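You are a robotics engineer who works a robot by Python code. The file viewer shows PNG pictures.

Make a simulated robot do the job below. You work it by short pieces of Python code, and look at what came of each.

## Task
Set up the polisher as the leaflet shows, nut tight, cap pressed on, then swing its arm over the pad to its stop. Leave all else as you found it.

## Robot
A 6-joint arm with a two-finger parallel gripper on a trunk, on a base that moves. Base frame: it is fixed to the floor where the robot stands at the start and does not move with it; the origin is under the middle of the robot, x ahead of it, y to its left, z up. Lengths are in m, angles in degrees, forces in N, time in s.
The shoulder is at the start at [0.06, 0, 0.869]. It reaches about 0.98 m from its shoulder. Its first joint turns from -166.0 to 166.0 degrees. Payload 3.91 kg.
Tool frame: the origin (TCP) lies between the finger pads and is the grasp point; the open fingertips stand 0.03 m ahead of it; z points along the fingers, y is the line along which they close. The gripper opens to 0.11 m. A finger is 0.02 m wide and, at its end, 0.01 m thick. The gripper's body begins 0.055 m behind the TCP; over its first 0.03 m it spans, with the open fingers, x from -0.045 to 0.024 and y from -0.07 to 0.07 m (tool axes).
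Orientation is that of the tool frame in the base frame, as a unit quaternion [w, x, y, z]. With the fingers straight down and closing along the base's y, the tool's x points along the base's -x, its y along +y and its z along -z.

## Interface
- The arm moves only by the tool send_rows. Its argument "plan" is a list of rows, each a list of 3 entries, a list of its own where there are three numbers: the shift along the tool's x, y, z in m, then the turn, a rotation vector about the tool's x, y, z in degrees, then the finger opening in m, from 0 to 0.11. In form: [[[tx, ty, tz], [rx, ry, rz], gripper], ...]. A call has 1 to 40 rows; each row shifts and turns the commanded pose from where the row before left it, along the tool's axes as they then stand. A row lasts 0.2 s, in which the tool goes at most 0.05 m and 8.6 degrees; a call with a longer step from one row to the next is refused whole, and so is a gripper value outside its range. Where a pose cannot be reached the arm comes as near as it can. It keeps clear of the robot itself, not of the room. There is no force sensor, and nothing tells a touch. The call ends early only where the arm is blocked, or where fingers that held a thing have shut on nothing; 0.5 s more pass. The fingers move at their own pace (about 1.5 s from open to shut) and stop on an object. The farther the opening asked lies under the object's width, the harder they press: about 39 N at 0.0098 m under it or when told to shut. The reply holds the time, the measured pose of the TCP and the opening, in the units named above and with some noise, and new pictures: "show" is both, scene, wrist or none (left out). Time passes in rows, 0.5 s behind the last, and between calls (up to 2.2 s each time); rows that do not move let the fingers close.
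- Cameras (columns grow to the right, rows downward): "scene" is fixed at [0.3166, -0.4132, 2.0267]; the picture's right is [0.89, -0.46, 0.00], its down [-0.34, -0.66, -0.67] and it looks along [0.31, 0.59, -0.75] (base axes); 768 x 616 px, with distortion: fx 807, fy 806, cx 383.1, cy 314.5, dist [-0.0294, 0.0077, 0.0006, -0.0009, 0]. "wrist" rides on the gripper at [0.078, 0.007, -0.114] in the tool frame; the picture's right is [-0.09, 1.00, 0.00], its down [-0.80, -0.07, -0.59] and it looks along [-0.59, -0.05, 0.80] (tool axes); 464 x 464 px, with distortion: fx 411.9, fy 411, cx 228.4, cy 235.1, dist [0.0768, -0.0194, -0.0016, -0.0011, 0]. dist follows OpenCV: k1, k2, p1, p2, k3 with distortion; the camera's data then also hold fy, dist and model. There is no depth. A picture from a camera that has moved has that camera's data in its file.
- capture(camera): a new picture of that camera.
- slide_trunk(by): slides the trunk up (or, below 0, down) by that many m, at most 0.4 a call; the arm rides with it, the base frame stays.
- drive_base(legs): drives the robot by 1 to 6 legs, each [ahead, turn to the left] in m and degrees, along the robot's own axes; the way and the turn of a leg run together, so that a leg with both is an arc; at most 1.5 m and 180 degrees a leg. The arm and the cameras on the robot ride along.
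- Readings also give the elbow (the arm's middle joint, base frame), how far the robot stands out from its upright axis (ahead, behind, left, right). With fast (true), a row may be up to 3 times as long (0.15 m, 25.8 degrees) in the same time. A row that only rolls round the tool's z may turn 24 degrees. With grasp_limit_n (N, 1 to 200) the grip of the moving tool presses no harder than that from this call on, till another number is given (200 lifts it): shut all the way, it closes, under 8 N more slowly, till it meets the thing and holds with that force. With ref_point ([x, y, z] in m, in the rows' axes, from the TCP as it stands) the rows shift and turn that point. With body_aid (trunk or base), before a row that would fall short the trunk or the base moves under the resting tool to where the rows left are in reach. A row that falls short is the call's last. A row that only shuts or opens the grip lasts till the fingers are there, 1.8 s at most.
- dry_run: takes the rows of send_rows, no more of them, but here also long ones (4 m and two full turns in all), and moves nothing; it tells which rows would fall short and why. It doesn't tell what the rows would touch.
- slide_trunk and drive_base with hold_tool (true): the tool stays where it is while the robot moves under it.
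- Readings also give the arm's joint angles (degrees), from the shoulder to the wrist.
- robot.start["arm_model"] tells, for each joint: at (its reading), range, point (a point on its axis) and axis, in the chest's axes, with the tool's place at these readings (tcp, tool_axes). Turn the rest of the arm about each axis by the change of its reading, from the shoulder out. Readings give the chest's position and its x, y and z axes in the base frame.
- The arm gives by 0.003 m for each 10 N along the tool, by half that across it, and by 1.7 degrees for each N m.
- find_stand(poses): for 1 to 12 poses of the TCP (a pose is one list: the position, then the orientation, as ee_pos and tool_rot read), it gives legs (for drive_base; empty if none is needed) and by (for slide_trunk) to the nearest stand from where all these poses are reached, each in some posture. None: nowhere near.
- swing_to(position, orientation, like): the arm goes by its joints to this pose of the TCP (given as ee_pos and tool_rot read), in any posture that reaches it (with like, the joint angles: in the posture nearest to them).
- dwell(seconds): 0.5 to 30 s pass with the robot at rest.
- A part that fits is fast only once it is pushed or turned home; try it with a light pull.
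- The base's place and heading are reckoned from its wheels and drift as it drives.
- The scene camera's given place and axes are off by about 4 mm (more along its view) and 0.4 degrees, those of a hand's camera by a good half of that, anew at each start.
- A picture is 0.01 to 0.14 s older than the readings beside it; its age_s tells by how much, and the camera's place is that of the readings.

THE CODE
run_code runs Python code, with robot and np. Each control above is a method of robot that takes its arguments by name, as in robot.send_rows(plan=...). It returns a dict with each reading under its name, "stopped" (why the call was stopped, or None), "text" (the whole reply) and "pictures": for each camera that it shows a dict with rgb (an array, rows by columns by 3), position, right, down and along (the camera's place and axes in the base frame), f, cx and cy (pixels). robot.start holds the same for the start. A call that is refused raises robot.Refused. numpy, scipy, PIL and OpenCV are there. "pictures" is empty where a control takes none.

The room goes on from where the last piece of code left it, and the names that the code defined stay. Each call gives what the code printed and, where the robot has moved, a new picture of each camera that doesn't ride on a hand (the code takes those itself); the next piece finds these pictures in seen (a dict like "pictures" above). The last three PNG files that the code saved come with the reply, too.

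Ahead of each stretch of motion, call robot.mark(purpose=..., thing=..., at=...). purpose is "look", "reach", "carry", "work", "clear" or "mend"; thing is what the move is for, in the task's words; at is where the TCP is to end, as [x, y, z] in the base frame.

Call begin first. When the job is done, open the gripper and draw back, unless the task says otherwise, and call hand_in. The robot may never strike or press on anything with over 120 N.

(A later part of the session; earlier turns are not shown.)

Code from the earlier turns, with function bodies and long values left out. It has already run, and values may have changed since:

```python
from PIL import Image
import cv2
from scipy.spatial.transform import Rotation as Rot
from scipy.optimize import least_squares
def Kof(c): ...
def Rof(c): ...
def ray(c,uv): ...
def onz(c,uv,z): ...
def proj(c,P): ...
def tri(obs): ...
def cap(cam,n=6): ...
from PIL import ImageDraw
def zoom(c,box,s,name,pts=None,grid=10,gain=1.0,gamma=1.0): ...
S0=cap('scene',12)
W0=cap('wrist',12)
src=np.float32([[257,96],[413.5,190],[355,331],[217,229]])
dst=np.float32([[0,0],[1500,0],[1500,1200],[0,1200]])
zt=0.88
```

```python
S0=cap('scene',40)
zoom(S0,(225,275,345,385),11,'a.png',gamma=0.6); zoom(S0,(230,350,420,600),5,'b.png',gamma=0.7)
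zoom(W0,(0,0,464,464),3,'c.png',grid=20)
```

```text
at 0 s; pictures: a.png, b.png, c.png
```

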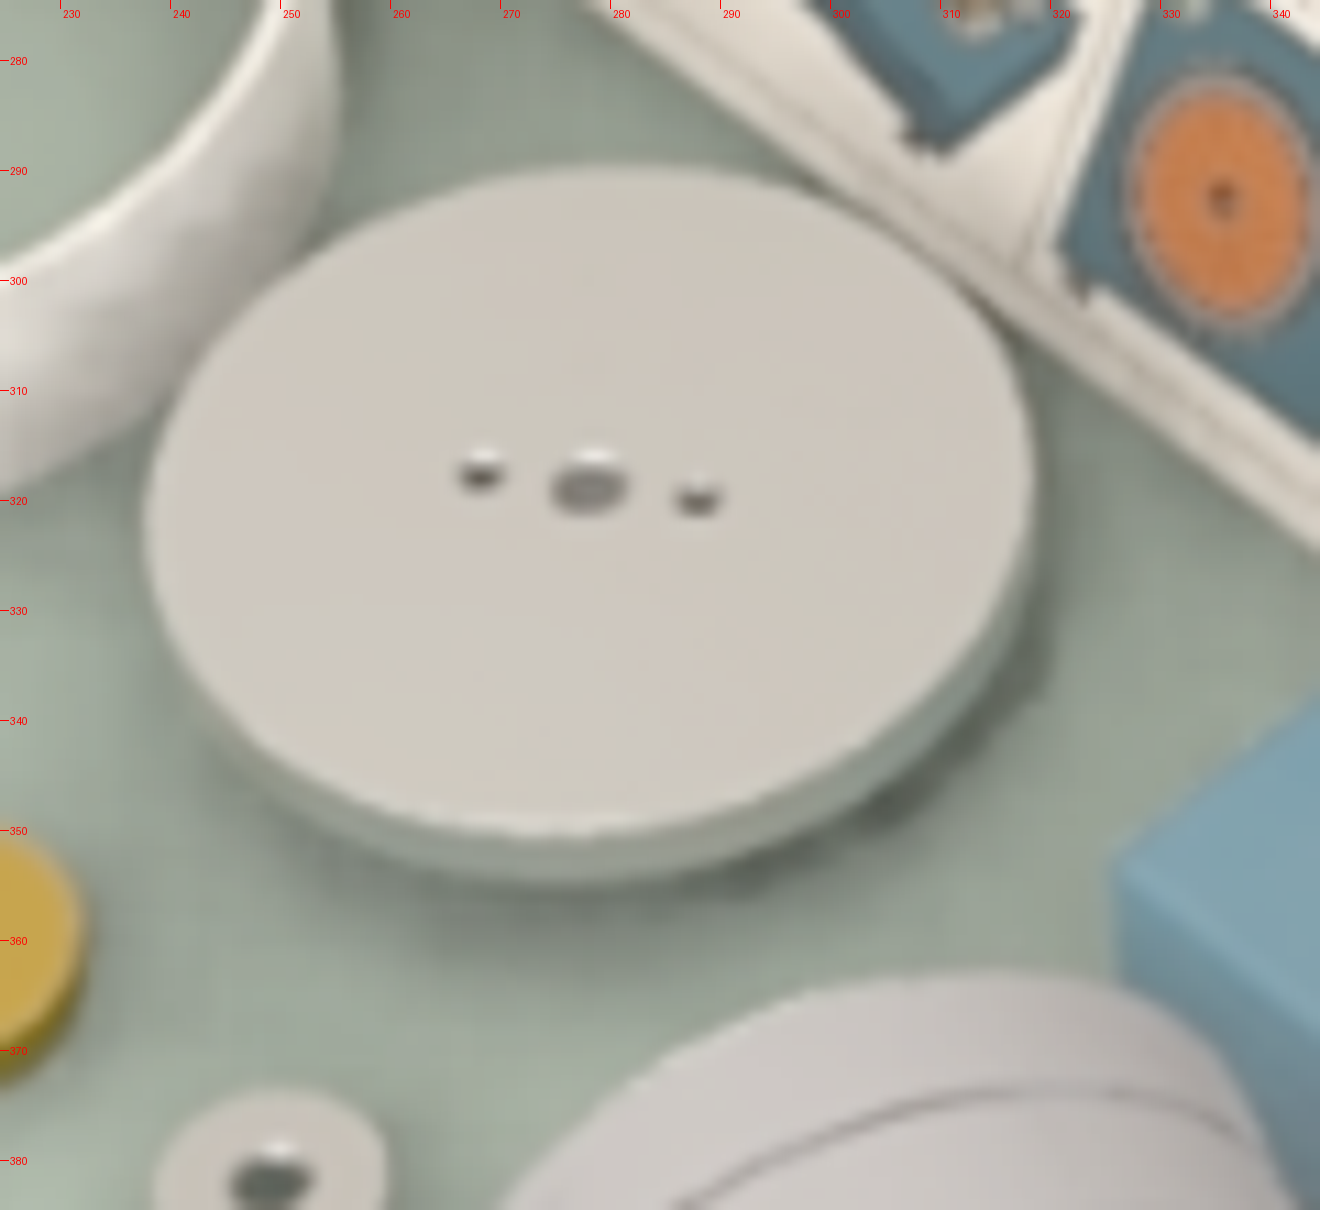

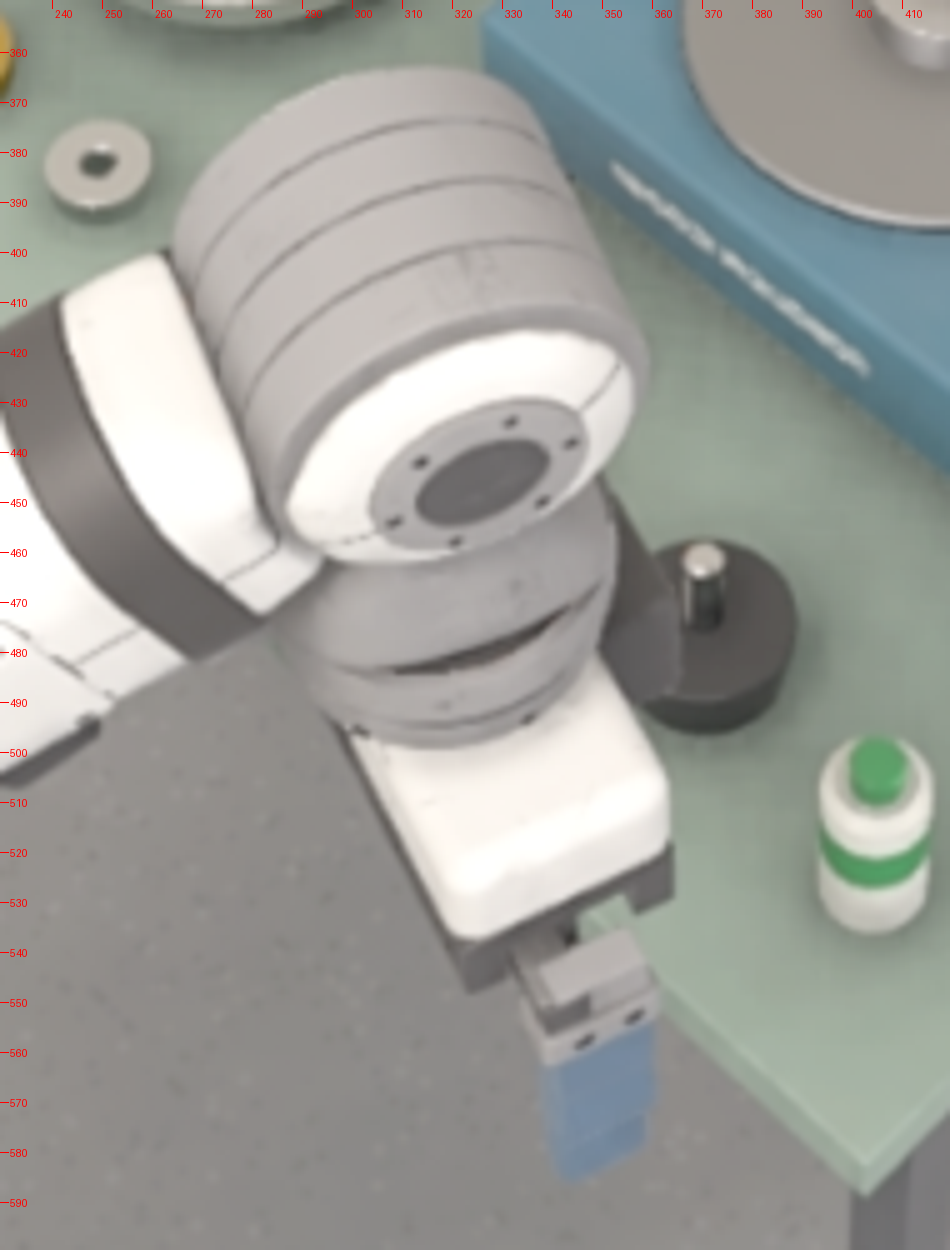

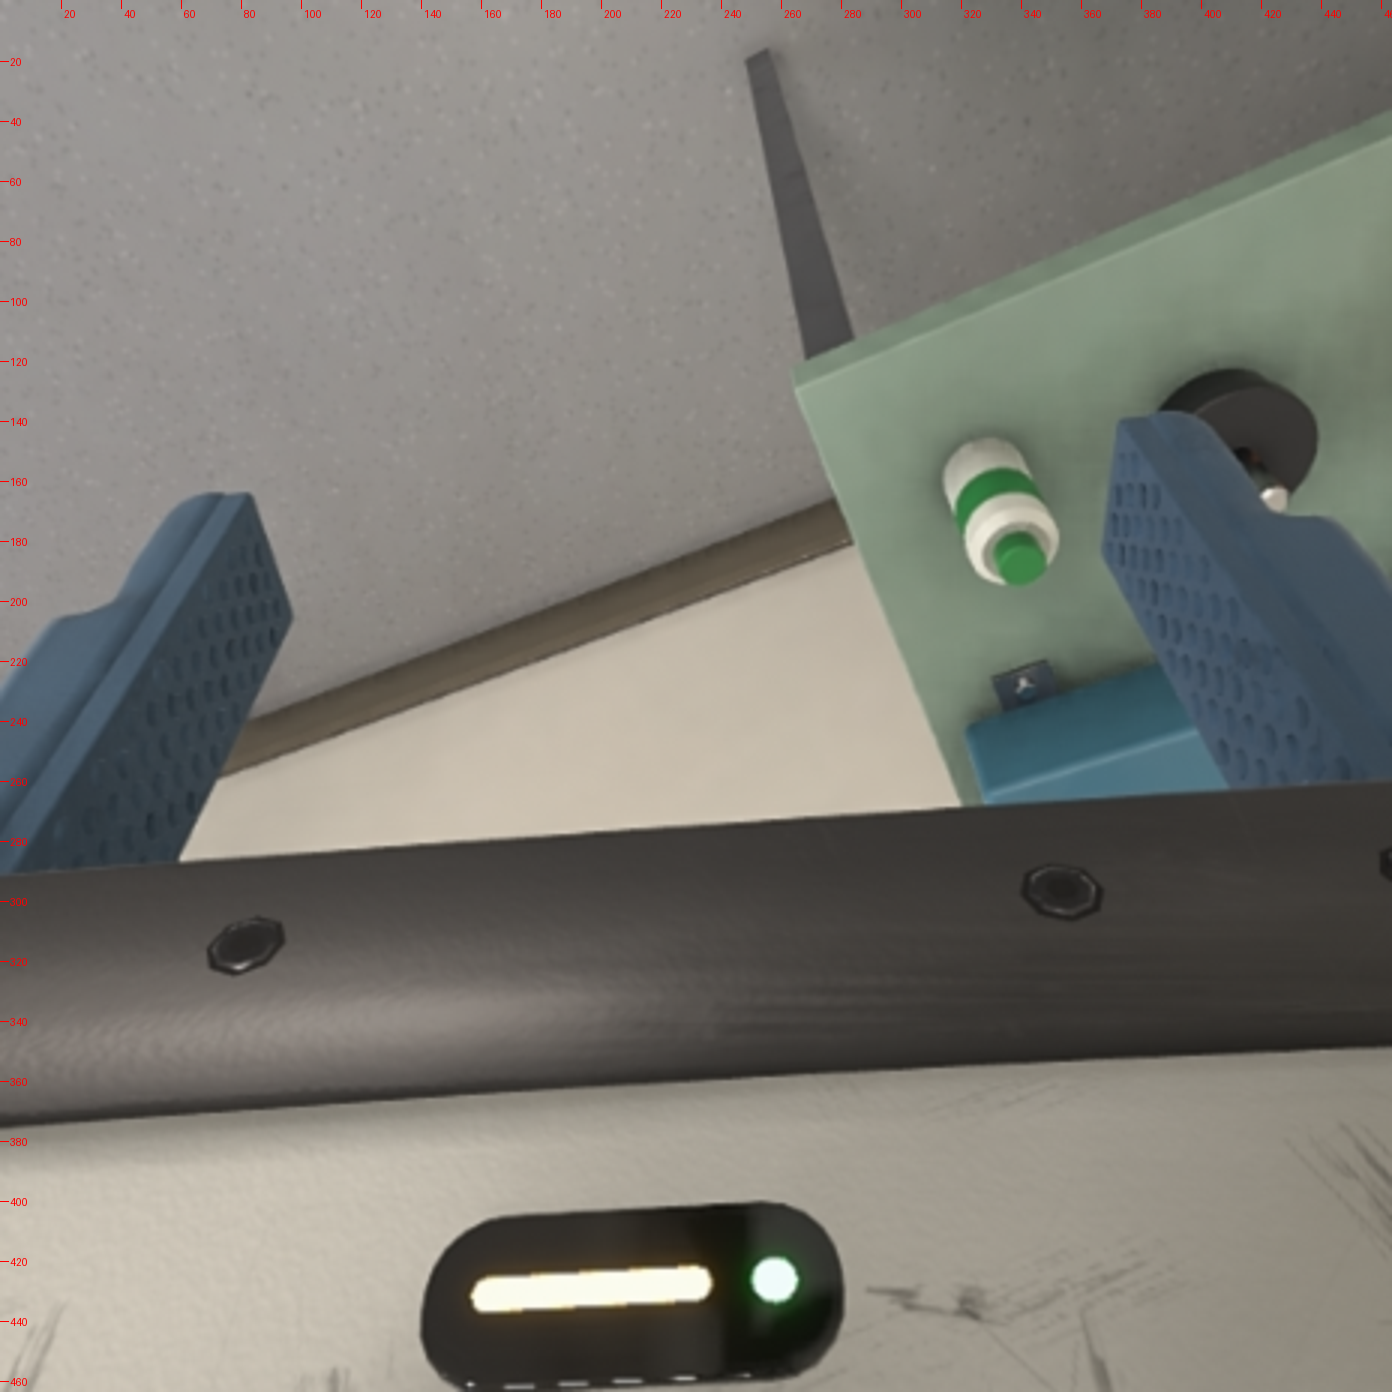

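```python
def q2R(q): return Rot.from_quat([q[1],q[2],q[3],q[0]]).as_matrix()
def R2q(R):
    q=Rot.from_matrix(R).as_quat(); return [q[3],q[0],q[1],q[2]]
def Rz(a): return Rot.from_euler('z',a,degrees=True).as_matrix()
def Ry(a): return Rot.from_euler('y',a,degrees=True).as_matrix()
def Rx(a): return Rot.from_euler('x',a,degrees=True).as_matrix()
RD=np.diag([-1.,1,-1])
def down(yaw,pitch=0): return Rz(yaw)@Ry(-pitch)@RD
st=dict(p=np.array(robot.start['ee_pos']),R=q2R(robot.start['tool_rot']),g=0.11,last=robot.start)
CAMP=RD.T@(W0['position']-st['p']); CAMR=RD.T@Rof(W0)
print(CAMP,CAMR)
def wcam(p,R):
    c={k:W0[k] for k in('f','fy','cx','cy','dist')}; M=R@CAMR
    c.update(position=np.array(p)+R@CAMP,right=M[:,0],down=M[:,1],along=M[:,2]); return c
AM=robot.start['arm_model']
def fk(q,chest=np.array([0,0.001,0.8685]),head=0,all=False):
    R=np.eye(3);t=np.zeros(3);pts=[]
    for i in range(7):
        pt=np.array(AM['point'][i]); pts.append(R@pt+t)
        if i==2: continue
        Ri=Rot.from_rotvec(np.array(AM['axis'][i])*np.radians(q[i]-AM['at'][i])).as_matrix()
        t=R@(pt-Ri@pt)+t; R=R@Ri
    H=Rz(head); p=H@(R@np.array(AM['tcp'])+t)+chest; Rt=H@R@np.array(AM['tool_axes']).T
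    return (p,Rt,[H@x+chest for x in pts]) if all else (p,Rt)
def ik(p,R,q0,chest=np.array([0,0.001,0.8685]),head=0):
    idx=[0,1,3,4,5,6]
    def f(x):
        q=np.zeros(7);q[idx]=x; pp,RR=fk(q,chest,head); return np.r_[pp-p,0.2*Rot.from_matrix(RR@R.T).as_rotvec()]
    r=least_squares(f,np.array(q0,float)[idx],method='lm'); q=np.zeros(7);q[idx]=r.x; return q,np.linalg.norm(r.fun)
items=dict(platen=(.599,.55,.93),hub=(.775,.34,.96),pad=(.58,.33,.93),brass=(.469,.524,.89),holder=(.61,.18,.91),cup=(.85,.46,.96))
for p,yaw in [((0.42,0.33,1.22),20),((0.44,0.36,1.2),20)]:
    R=down(yaw); c=wcam(p,R); print({k:np.round(proj(c,v)) for k,v in items.items()})
    q,e=ik(np.array(p),R,robot.start['joint angles']); print(q,e); print(proj(S0,[p]+fk(q,all=True)[2][3:]))
```

```text
[ 0.0777  0.0059 -0.1143] [[-0.088  -0.8011 -0.5921]
 [ 0.9961 -0.0705 -0.0527]
 [ 0.0004 -0.5944  0.8042]]
{'platen': array([365., 241.]), 'hub': array([168., 323.]), 'pad': array([193., 188.]), 'brass': array([388., 124.]), 'holder': array([ 58., 171.]), 'cup': array([239., 371.])}
[-42.4133  19.5071   0.      45.2438   0.0048 115.2376  22.4153] 2.5486811841626064e-16
[[194.174  321.1375]
 [ 47.7974 521.927 ]
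 [ 74.0059 411.3436]
 [162.9723 202.9967]
 [174.6952 247.475 ]]
{'platen': array([354., 233.]), 'hub': array([145., 321.]), 'pad': array([167., 175.]), 'brass': array([377., 106.]), 'holder': array([ 22., 156.]), 'cup': array([223., 371.])}
[-43.3627  24.9238   0.      40.257    0.0049 114.8077  23.3647] 1.8199268943461334e-16
[[203.5704 311.1562]
 [ 68.0895 502.6628]
 [ 92.8313 395.7019]
 [175.1259 196.2026]
 [185.775  239.3242]]
at 0 s; pictures: none, as the robot has not moved
```

```python
for p,yaw,pit in [((0.45,0.33,1.12),25,25),((0.46,0.34,1.13),28,20),((0.48,0.36,1.12),28,20)]:
    R=down(yaw,pit); c=wcam(p,R); print(R[:,2],{k:np.round(proj(c,v)) for k,v in items.items()})
    q,e=ik(np.array(p),R,robot.start['joint angles']); print(q,e); print(proj(S0,[p]+fk(q,all=True)[2][3:]))
from scipy.spatial.transform import Slerp
def rows_for(wps,p0=None,R0=None,g0=None):
    # wps: list of (p,R,g,step[,angle step]); straight segments
    p=st['p'].copy() if p0 is None else np.array(p0); R=st['R'].copy() if R0 is None else R0; g=st['g'] if g0 is None else g0
    rows=[]
    for w in wps:
        P=p if w[0] is None else np.array(w[0],float); Q=R if w[1] is None else w[1]; G=g if w[2] is None else w[2]
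        step=w[3] if len(w)>3 else .04; ang=w[4] if len(w)>4 else 7.5
        rv=Rot.from_matrix(R.T@Q).as_rotvec()
        n=max(1,int(np.ceil(np.linalg.norm(P-p)/step-1e-6)),int(np.ceil(np.degrees(np.linalg.norm(rv))/ang-1e-6)))
        d=(P-p)/n; dR=Rot.from_rotvec(rv/n).as_matrix()
        for i in range(n):
            rows.append([[float(x) for x in R.T@d],[float(x) for x in np.degrees(rv/n)],float(G)]); R=R@dR; p=p+d
        g=G
    return rows,p,R,g
def show(r):
    R=q2R(r['tool_rot'])
    print('t',r['time_s'],'pos',r['ee_pos'],'err mm',np.round((np.array(r['ee_pos'])-st['p'])*1e3,1),'rot err',np.round(np.degrees(Rot.from_matrix(R@st['R'].T).as_rotvec()),2),'gap',r['finger_gap'],'q',r['joint angles'],'stopped',r['stopped'])
def go(wps,**kw):
    rows,p,R,g=rows_for(wps); assert len(rows)<=40,len(rows)
    r=robot.send_rows(plan=rows,**kw); st.update(p=p,R=R,g=g,last=r); show(r)
    if r['stopped']:
        print(r['text']); st.update(p=np.array(r['ee_pos']),R=q2R(r['tool_rot']))
    return r
def dry(wps):
    rows,_,_,_=rows_for(wps); r=robot.dry_run(plan=rows); print(len(rows),r['text'])
dry([((0.46,0.34,1.13),down(28,20),None)])
```

```text
[ 0.383   0.1786 -0.9063] {'platen': array([375., 163.]), 'hub': array([135., 240.]), 'pad': array([165.,  96.]), 'brass': array([447.,  11.]), 'holder': array([-43.,  53.]), 'cup': array([212., 275.])}
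[-43.1778   2.8227   0.      86.9079  -8.2538  66.5811  19.8736] 1.9144291137320023e-16
[[226.3706 359.7809]
 [-32.7485 604.7598]
 [ 27.6759 482.4741]
 [153.096  308.5025]
 [181.0201 328.0536]]
[ 0.302   0.1606 -0.9397] {'platen': array([358., 178.]), 'hub': array([116., 249.]), 'pad': array([152.,  97.]), 'brass': array([427.,  31.]), 'holder': array([-57.,  43.]), 'cup': array([194., 292.])}
[-42.1451   7.4668   0.      78.716   -4.9717  74.4219  14.6629] 1.170947800762155e-16
[[229.5299 348.0927]
 [ -8.3155 577.9288]
 [ 47.3117 459.3231]
 [168.1985 284.2338]
 [191.5357 308.5446]]
[ 0.302   0.1606 -0.9397] {'platen': array([356., 168.]), 'hub': array([ 99., 245.]), 'pad': array([131.,  76.]), 'brass': array([431.,   3.]), 'holder': array([-103.,   14.]), 'cup': array([184., 290.])}
[-42.312   11.574    0.      75.0122  -5.039   74.0346  14.8719] 2.8337468286202435e-16
[[238.6128 338.1932]
 [ 11.55   556.4066]
 [ 65.0896 441.8567]
 [180.4735 274.154 ]
 [202.5425 298.473 ]]
10 every row is in reach
at 0 s; pictures: scene
```

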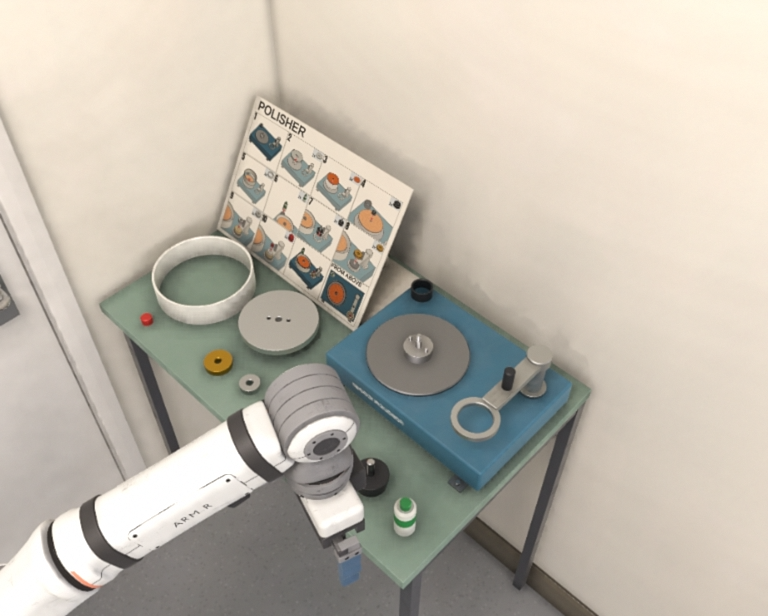

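```python
robot.mark(purpose='reach',thing='platen',at=[0.45,0.35,1.12])
r=go([((0.45,0.35,1.12),down(27,28),None)])
W1=cap('wrist',12); S1=cap('scene',20)
zoom(W1,(0,0,464,300),3,'a.png',grid=20); zoom(S1,(230,340,400,500),8,'b.png')
```

```text
t 2.5 pos [0.4487, 0.3498, 1.1192] err mm [-1.3 -0.2 -0.8] rot err [ 0.09  0.06 -0.16] gap 0.11 q [-45.3, 3.2, 0.0, 87.3, -9.6, 63.0, 20.8] stopped None
at 3 s; pictures: scene, a.png, b.png
```

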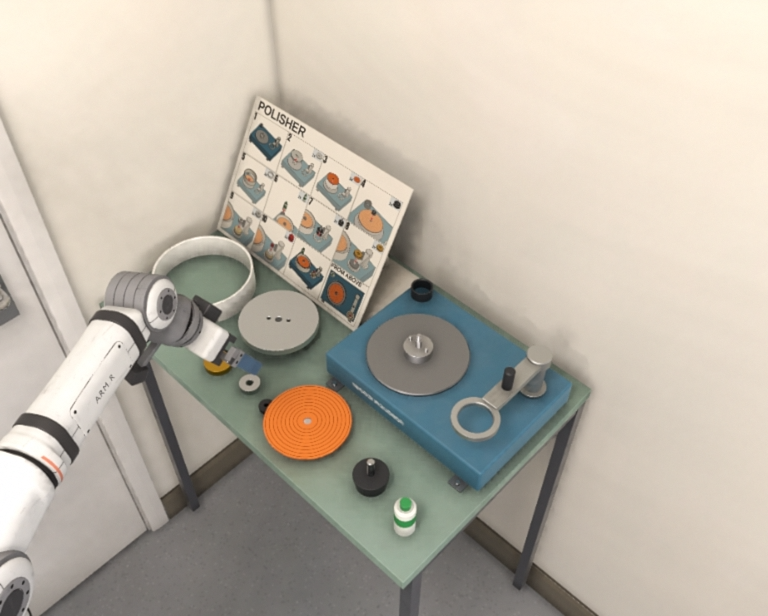

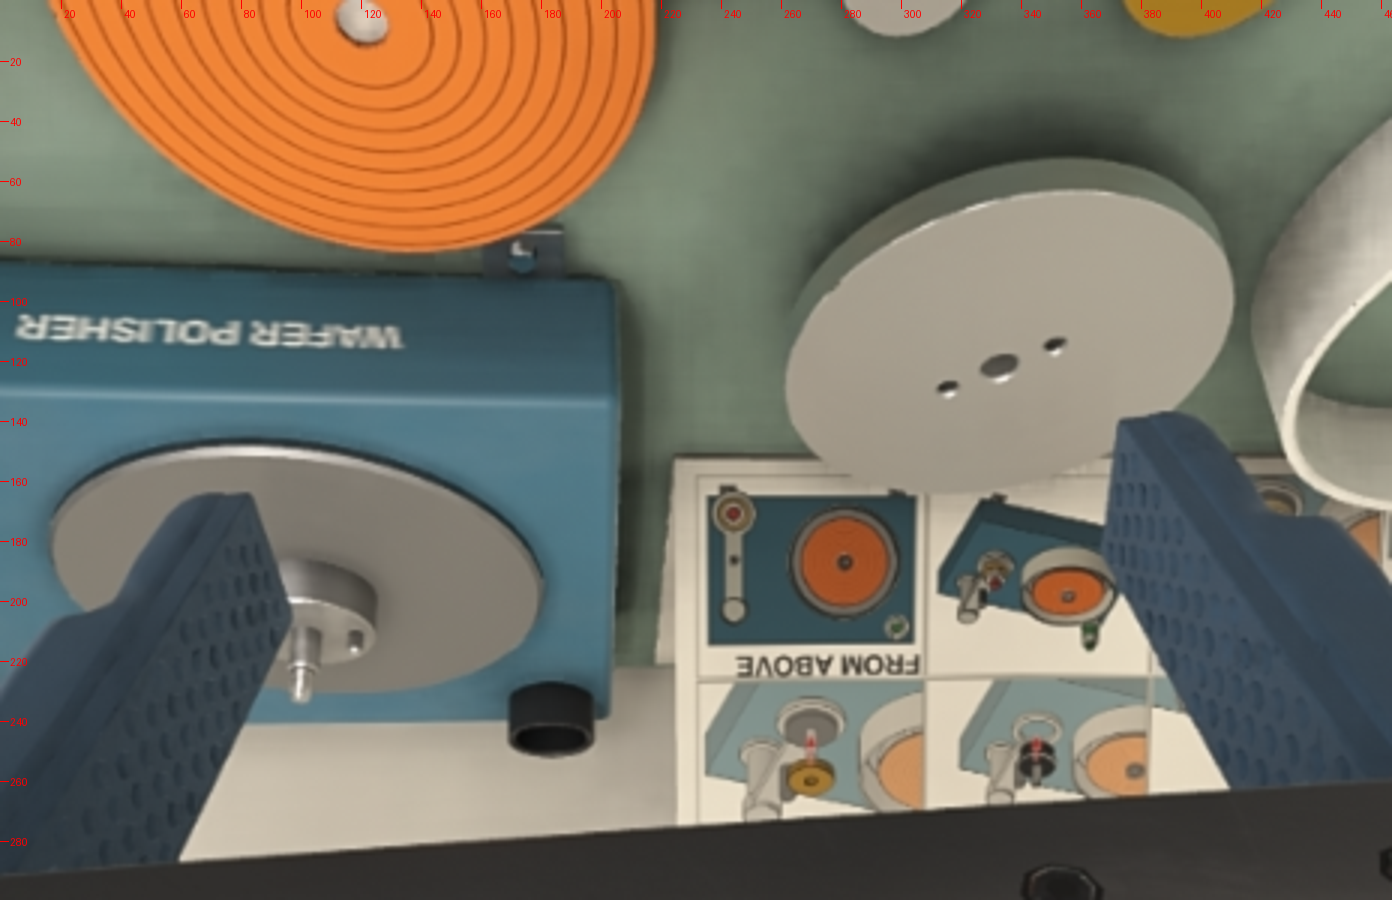

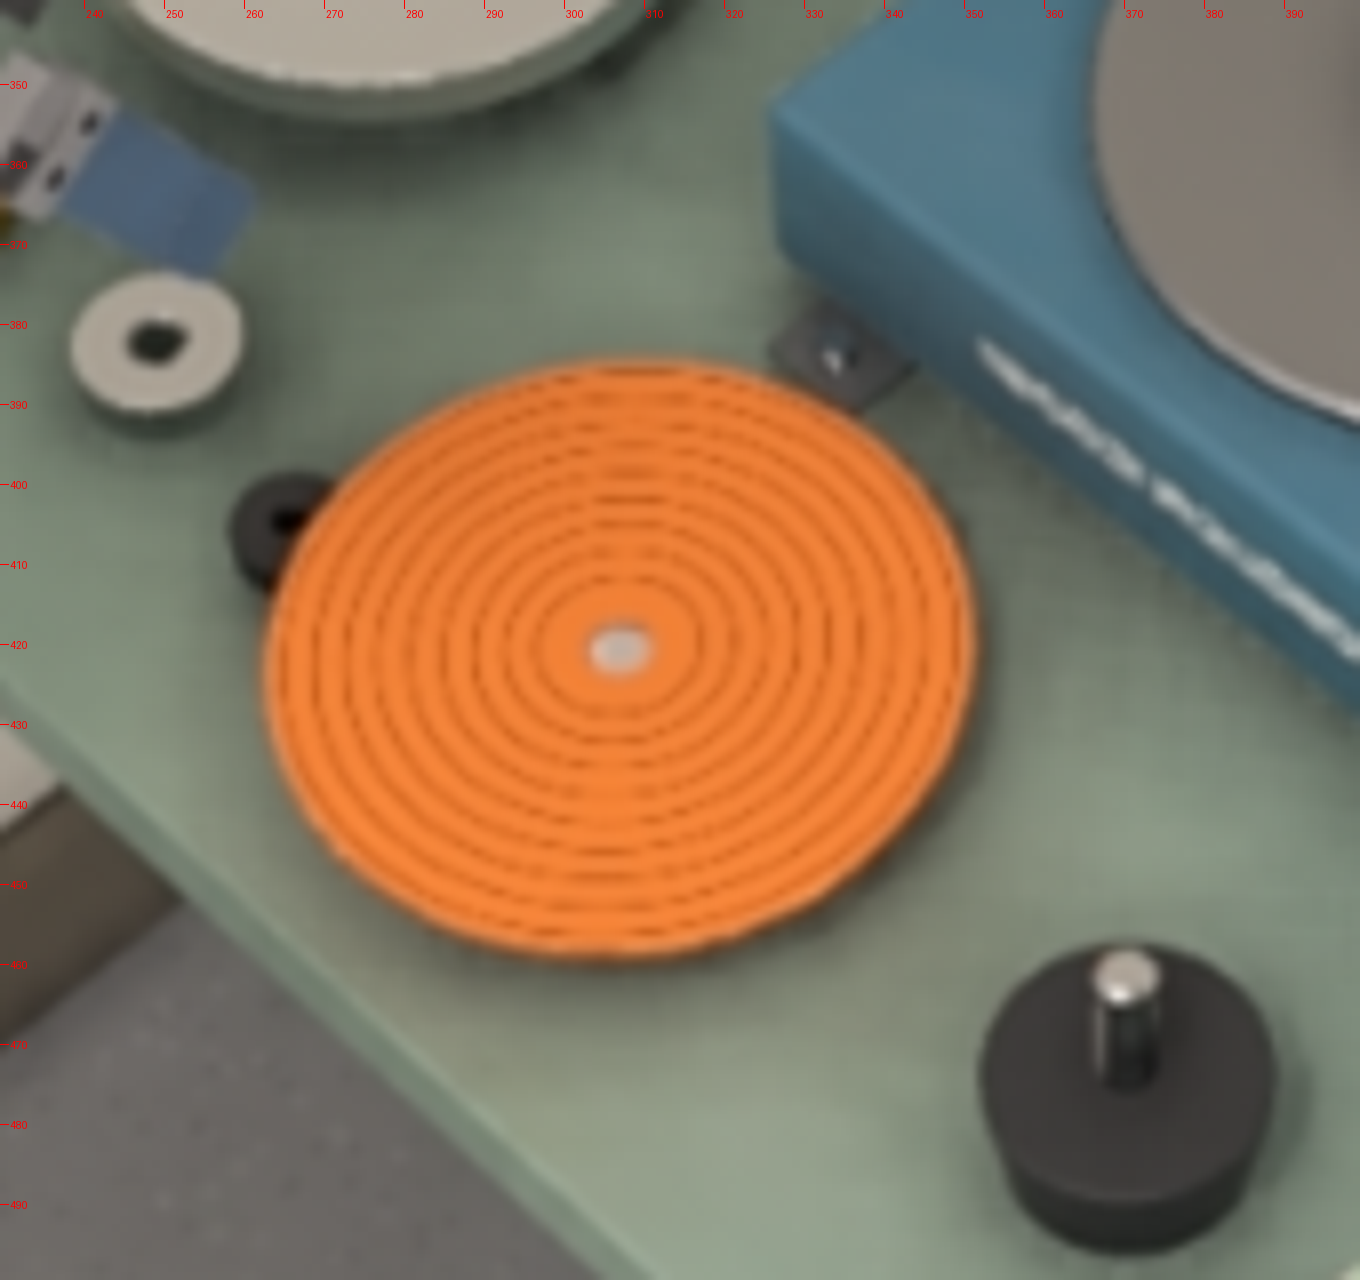

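```python
W1=cap('wrist',30)
zoom(W1,(70,60,250,270),7,'a.png'); zoom(W1,(210,90,390,240),8,'b.png'); zoom(S1,(300,255,440,395),10,'c.png')
```

```text
at 3 s; pictures: a.png, b.png, c.png
```

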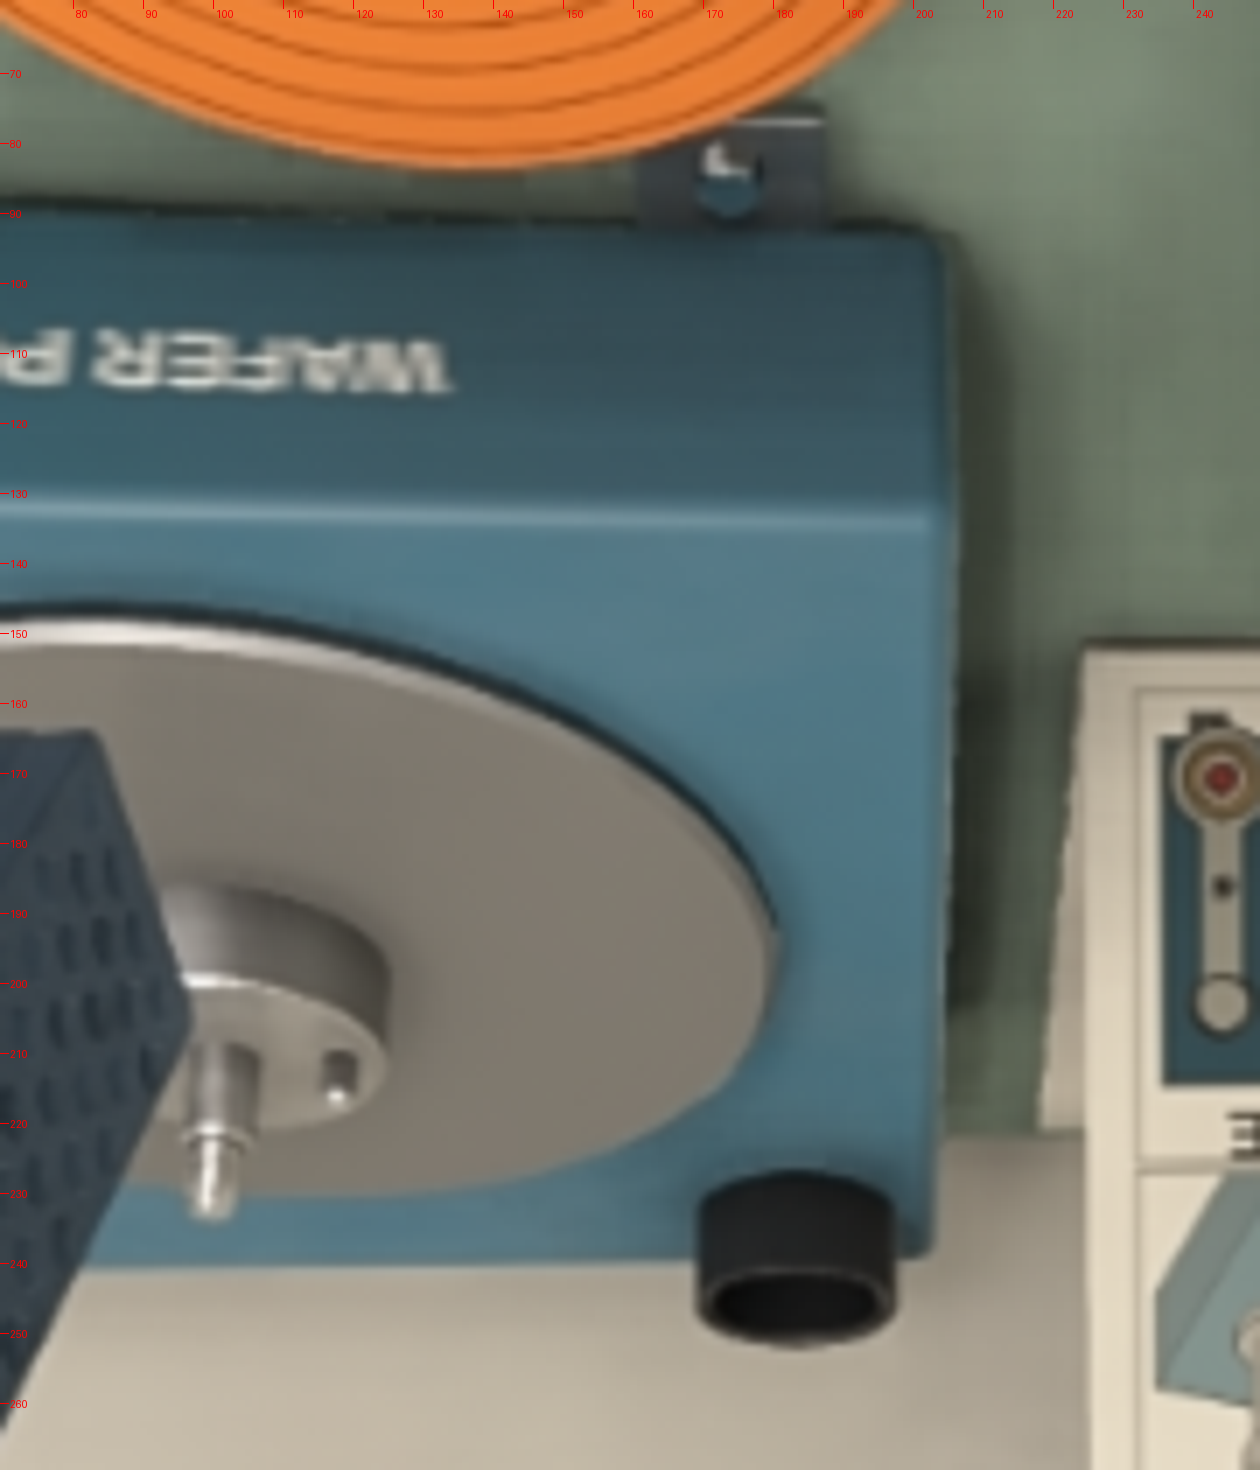

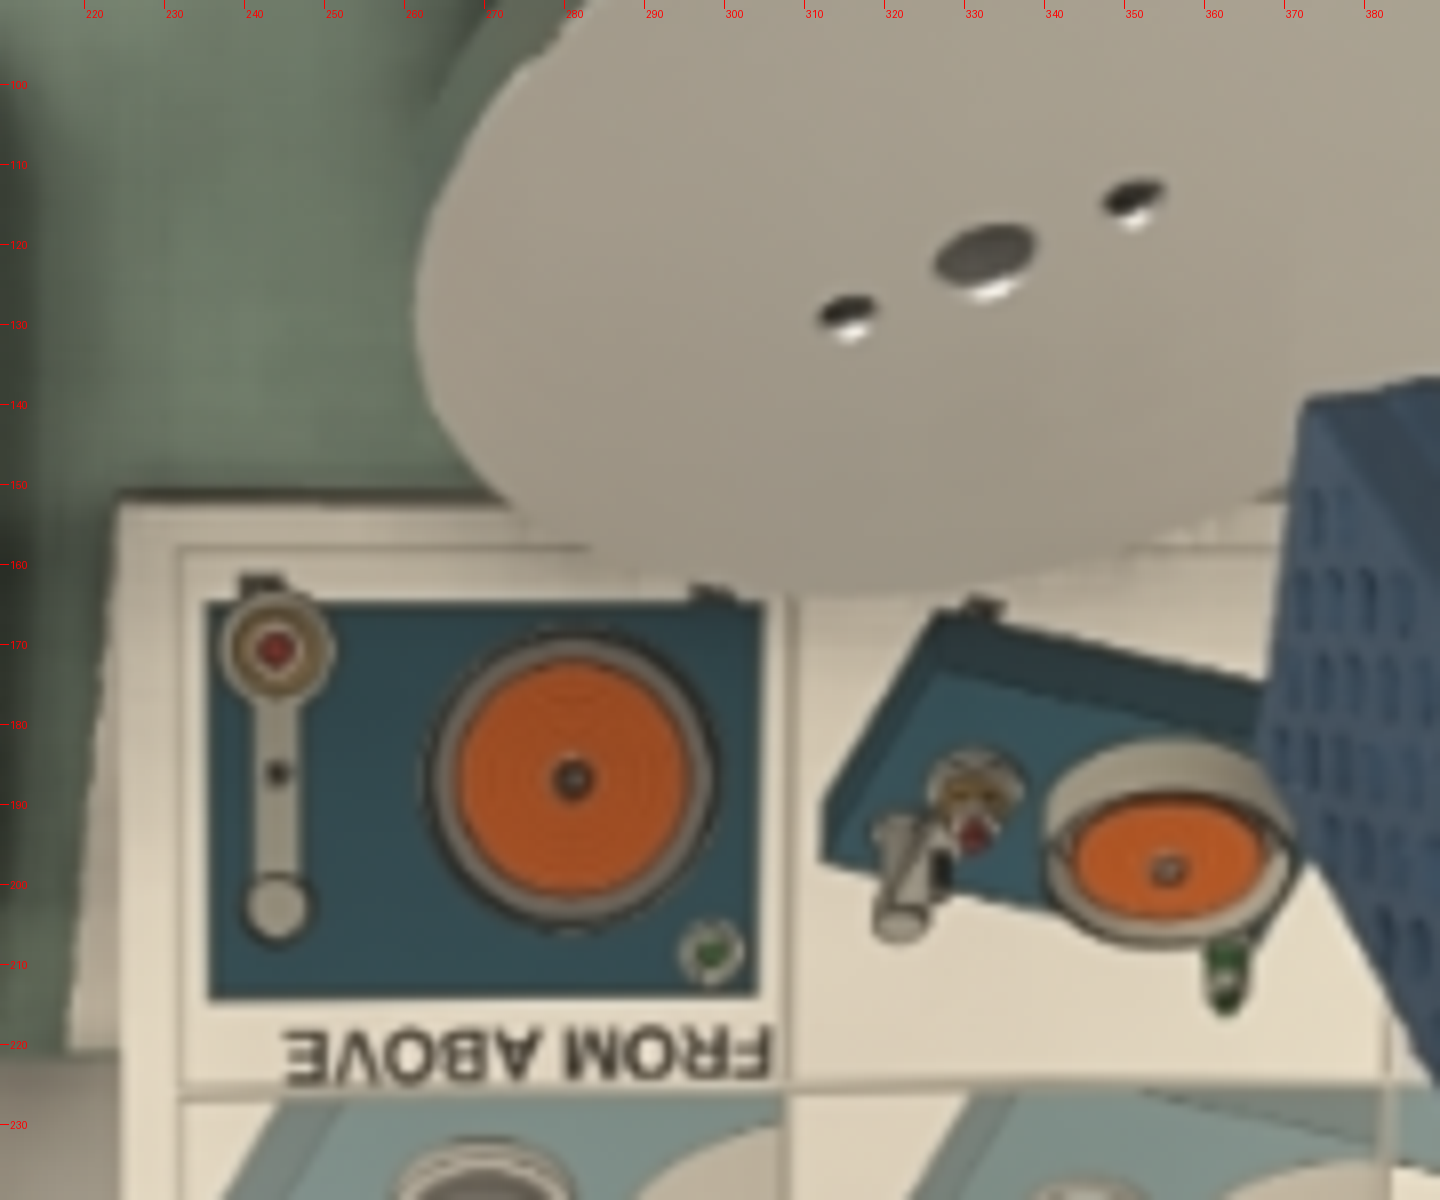

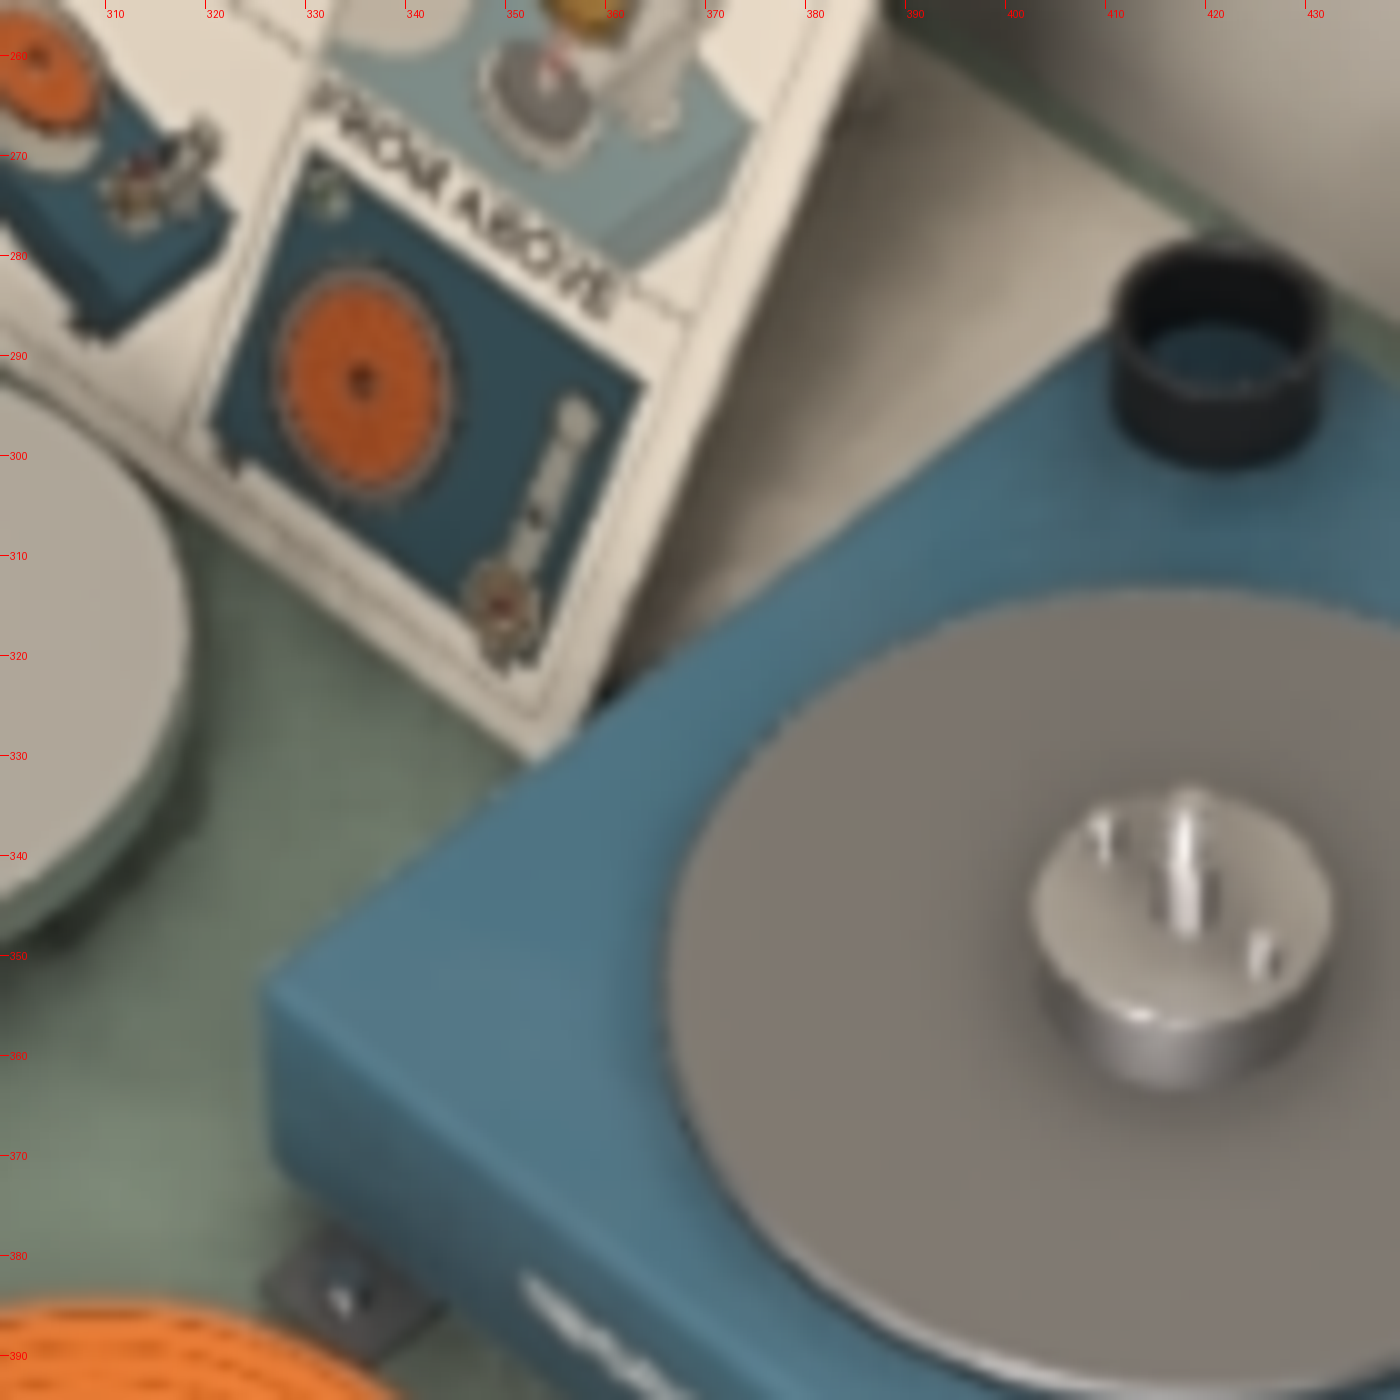

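```python
L=[robot.capture(camera='wrist') for i in range(3)]
for l in L: print(l['text'],l['pictures']['wrist']['position'],l['pictures']['wrist']['along'])
r1=st['last']; R1=q2R(r1['tool_rot']); print(R1.T@(W1['position']-np.array(r1['ee_pos']))); print(R1.T@Rof(W1))
c=wcam([0,0,0],np.eye(3)); c['position']=np.array([.078,.007,-.114])
print(proj(c,[[.01,-.055,.03],[-.01,-.055,.03],[.01,.055,.03],[-.01,.055,.03]]))
VIEWS={'S':S1,'W0':W0,'W1':W1}
PT={ 'corner':{'S':(402.5,581.5),'W0':(265,129.5)},'bottletop':{'S':(405,502.3),'W0':(339.8,187.5)},'pin':{'S':(370.3,461.5),'W0':(424.3,166)},'screw':{'S':(457.5,482.5),'W0':(341.5,229)},'bcFR':{'S':(480,473.5),'W0':(328,265)},
'lfc':{'S':(335.7,292.7),'W1':(281,186.8)},'lfred':{'S':(349.6,315),'W1':(243.9,170.7)},'lfk':{'S':(353,306),'W1':(244.1,186.1)},'lf1':{'S':(364.3,292.8),'W1':(235.5,214.5)},'lf2':{'S':(330.4,268.8),'W1':(304.4,214)},'lf3':{'S':(303.2,260),'W1':(355.5,198.2)},
'plc':{'S':(278.1,318.4),'W1':(332.7,122.1)},'plh1':{'S':(268.3,317.2),'W1':(351.2,114.8)},'plh2':{'S':(288,319.5),'W1':(315.4,129.2)},'cup':{'S':(421.4,286.2),'W1':(183.3,246.2)},'screw2':{'S':(334.4,383.5),'W1':(173.7,85.8)},'bcFL':{'S':(326.3,353.3),'W1':(203,134)},'padc':{'S':(307,420.4),'W1':(120.3,6.5)}}
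for k,v in PT.items(): print(k,tri([(VIEWS[n],uv) for n,uv in v.items()]))
zoom(S1,(190,320,280,390),14,'a.png'); zoom(S0,(310,520,380,600),14,'b.png')
```

```text
taken [0.336  0.3009 1.1844] [ 0.8274  0.3601 -0.4309]
taken [0.336  0.3009 1.1844] [ 0.8274  0.3601 -0.4309]
taken [0.336  0.3009 1.1844] [ 0.8274  0.3601 -0.4309]
[ 0.0777  0.0074 -0.1151]
[[-0.0883 -0.8001 -0.5934]
 [ 0.9961 -0.0705 -0.0531]
 [ 0.0006 -0.5958  0.8032]]
[[ 82.5125 165.1424]
 [ 97.4037 209.0522]
 [374.6554 141.4444]
 [368.1215 188.6684]]
corner (array([0.5612, 0.0015, 0.9001]), [array([-1.8,  3.4]), array([2.5, 4. ])])
bottletop (array([0.6079, 0.0787, 0.9627]), [array([-0.5,  5.3]), array([5.7, 4.2])])
pin (array([0.602 , 0.1748, 0.9393]), [array([1. , 5.2]), array([7.7, 2.7])])
screw (array([0.721 , 0.1066, 0.8849]), [array([0.2, 5.1]), array([5. , 3.1])])
bcFR (array([0.7418, 0.0802, 0.935 ]), [array([0.4, 5.6]), array([5.6, 3.5])])
lfc (array([0.7197, 0.5498, 0.9104]), [array([1.4, 3.8]), array([4.4, 4.1])])
lfred (array([0.723 , 0.4997, 0.8951]), [array([0.9, 3.8]), array([3.9, 4.4])])
lfk (array([0.7329, 0.5038, 0.911 ]), [array([1.1, 3.9]), array([4.1, 4.4])])
lf1 (array([0.7553, 0.4999, 0.9402]), [array([1.2, 3.7]), array([4., 4.])])
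lf2 (array([0.7279, 0.5859, 0.939 ]), [array([1.8, 3.6]), array([4.6, 3.7])])
lf3 (array([0.6992, 0.6491, 0.9201]), [array([2.3, 3.6]), array([5.5, 3.6])])
plc (array([0.5987, 0.5425, 0.9076]), [array([1.3, 3.9]), array([5.3, 5.2])])
plh1 (array([0.5843, 0.5545, 0.9066]), [array([1.5, 3.8]), array([5.5, 5.1])])
plh2 (array([0.6135, 0.5313, 0.908 ]), [array([1.2, 3.9]), array([5. , 5.2])])
cup (array([0.8527, 0.4601, 0.9478]), [array([1. , 3.7]), array([3.4, 3.5])])
screw2 (array([0.6333, 0.3825, 0.8797]), [array([-0.2,  2.9]), array([2.8, 4.9])])
bcFL (array([0.6356, 0.4133, 0.9282]), [array([0.2, 3.3]), array([3.6, 5.1])])
padc (array([0.5537, 0.3203, 0.9015]), [array([-0.8,  2.5]), array([2.8, 6.7])])
at 3 s; pictures: a.png, b.png
```

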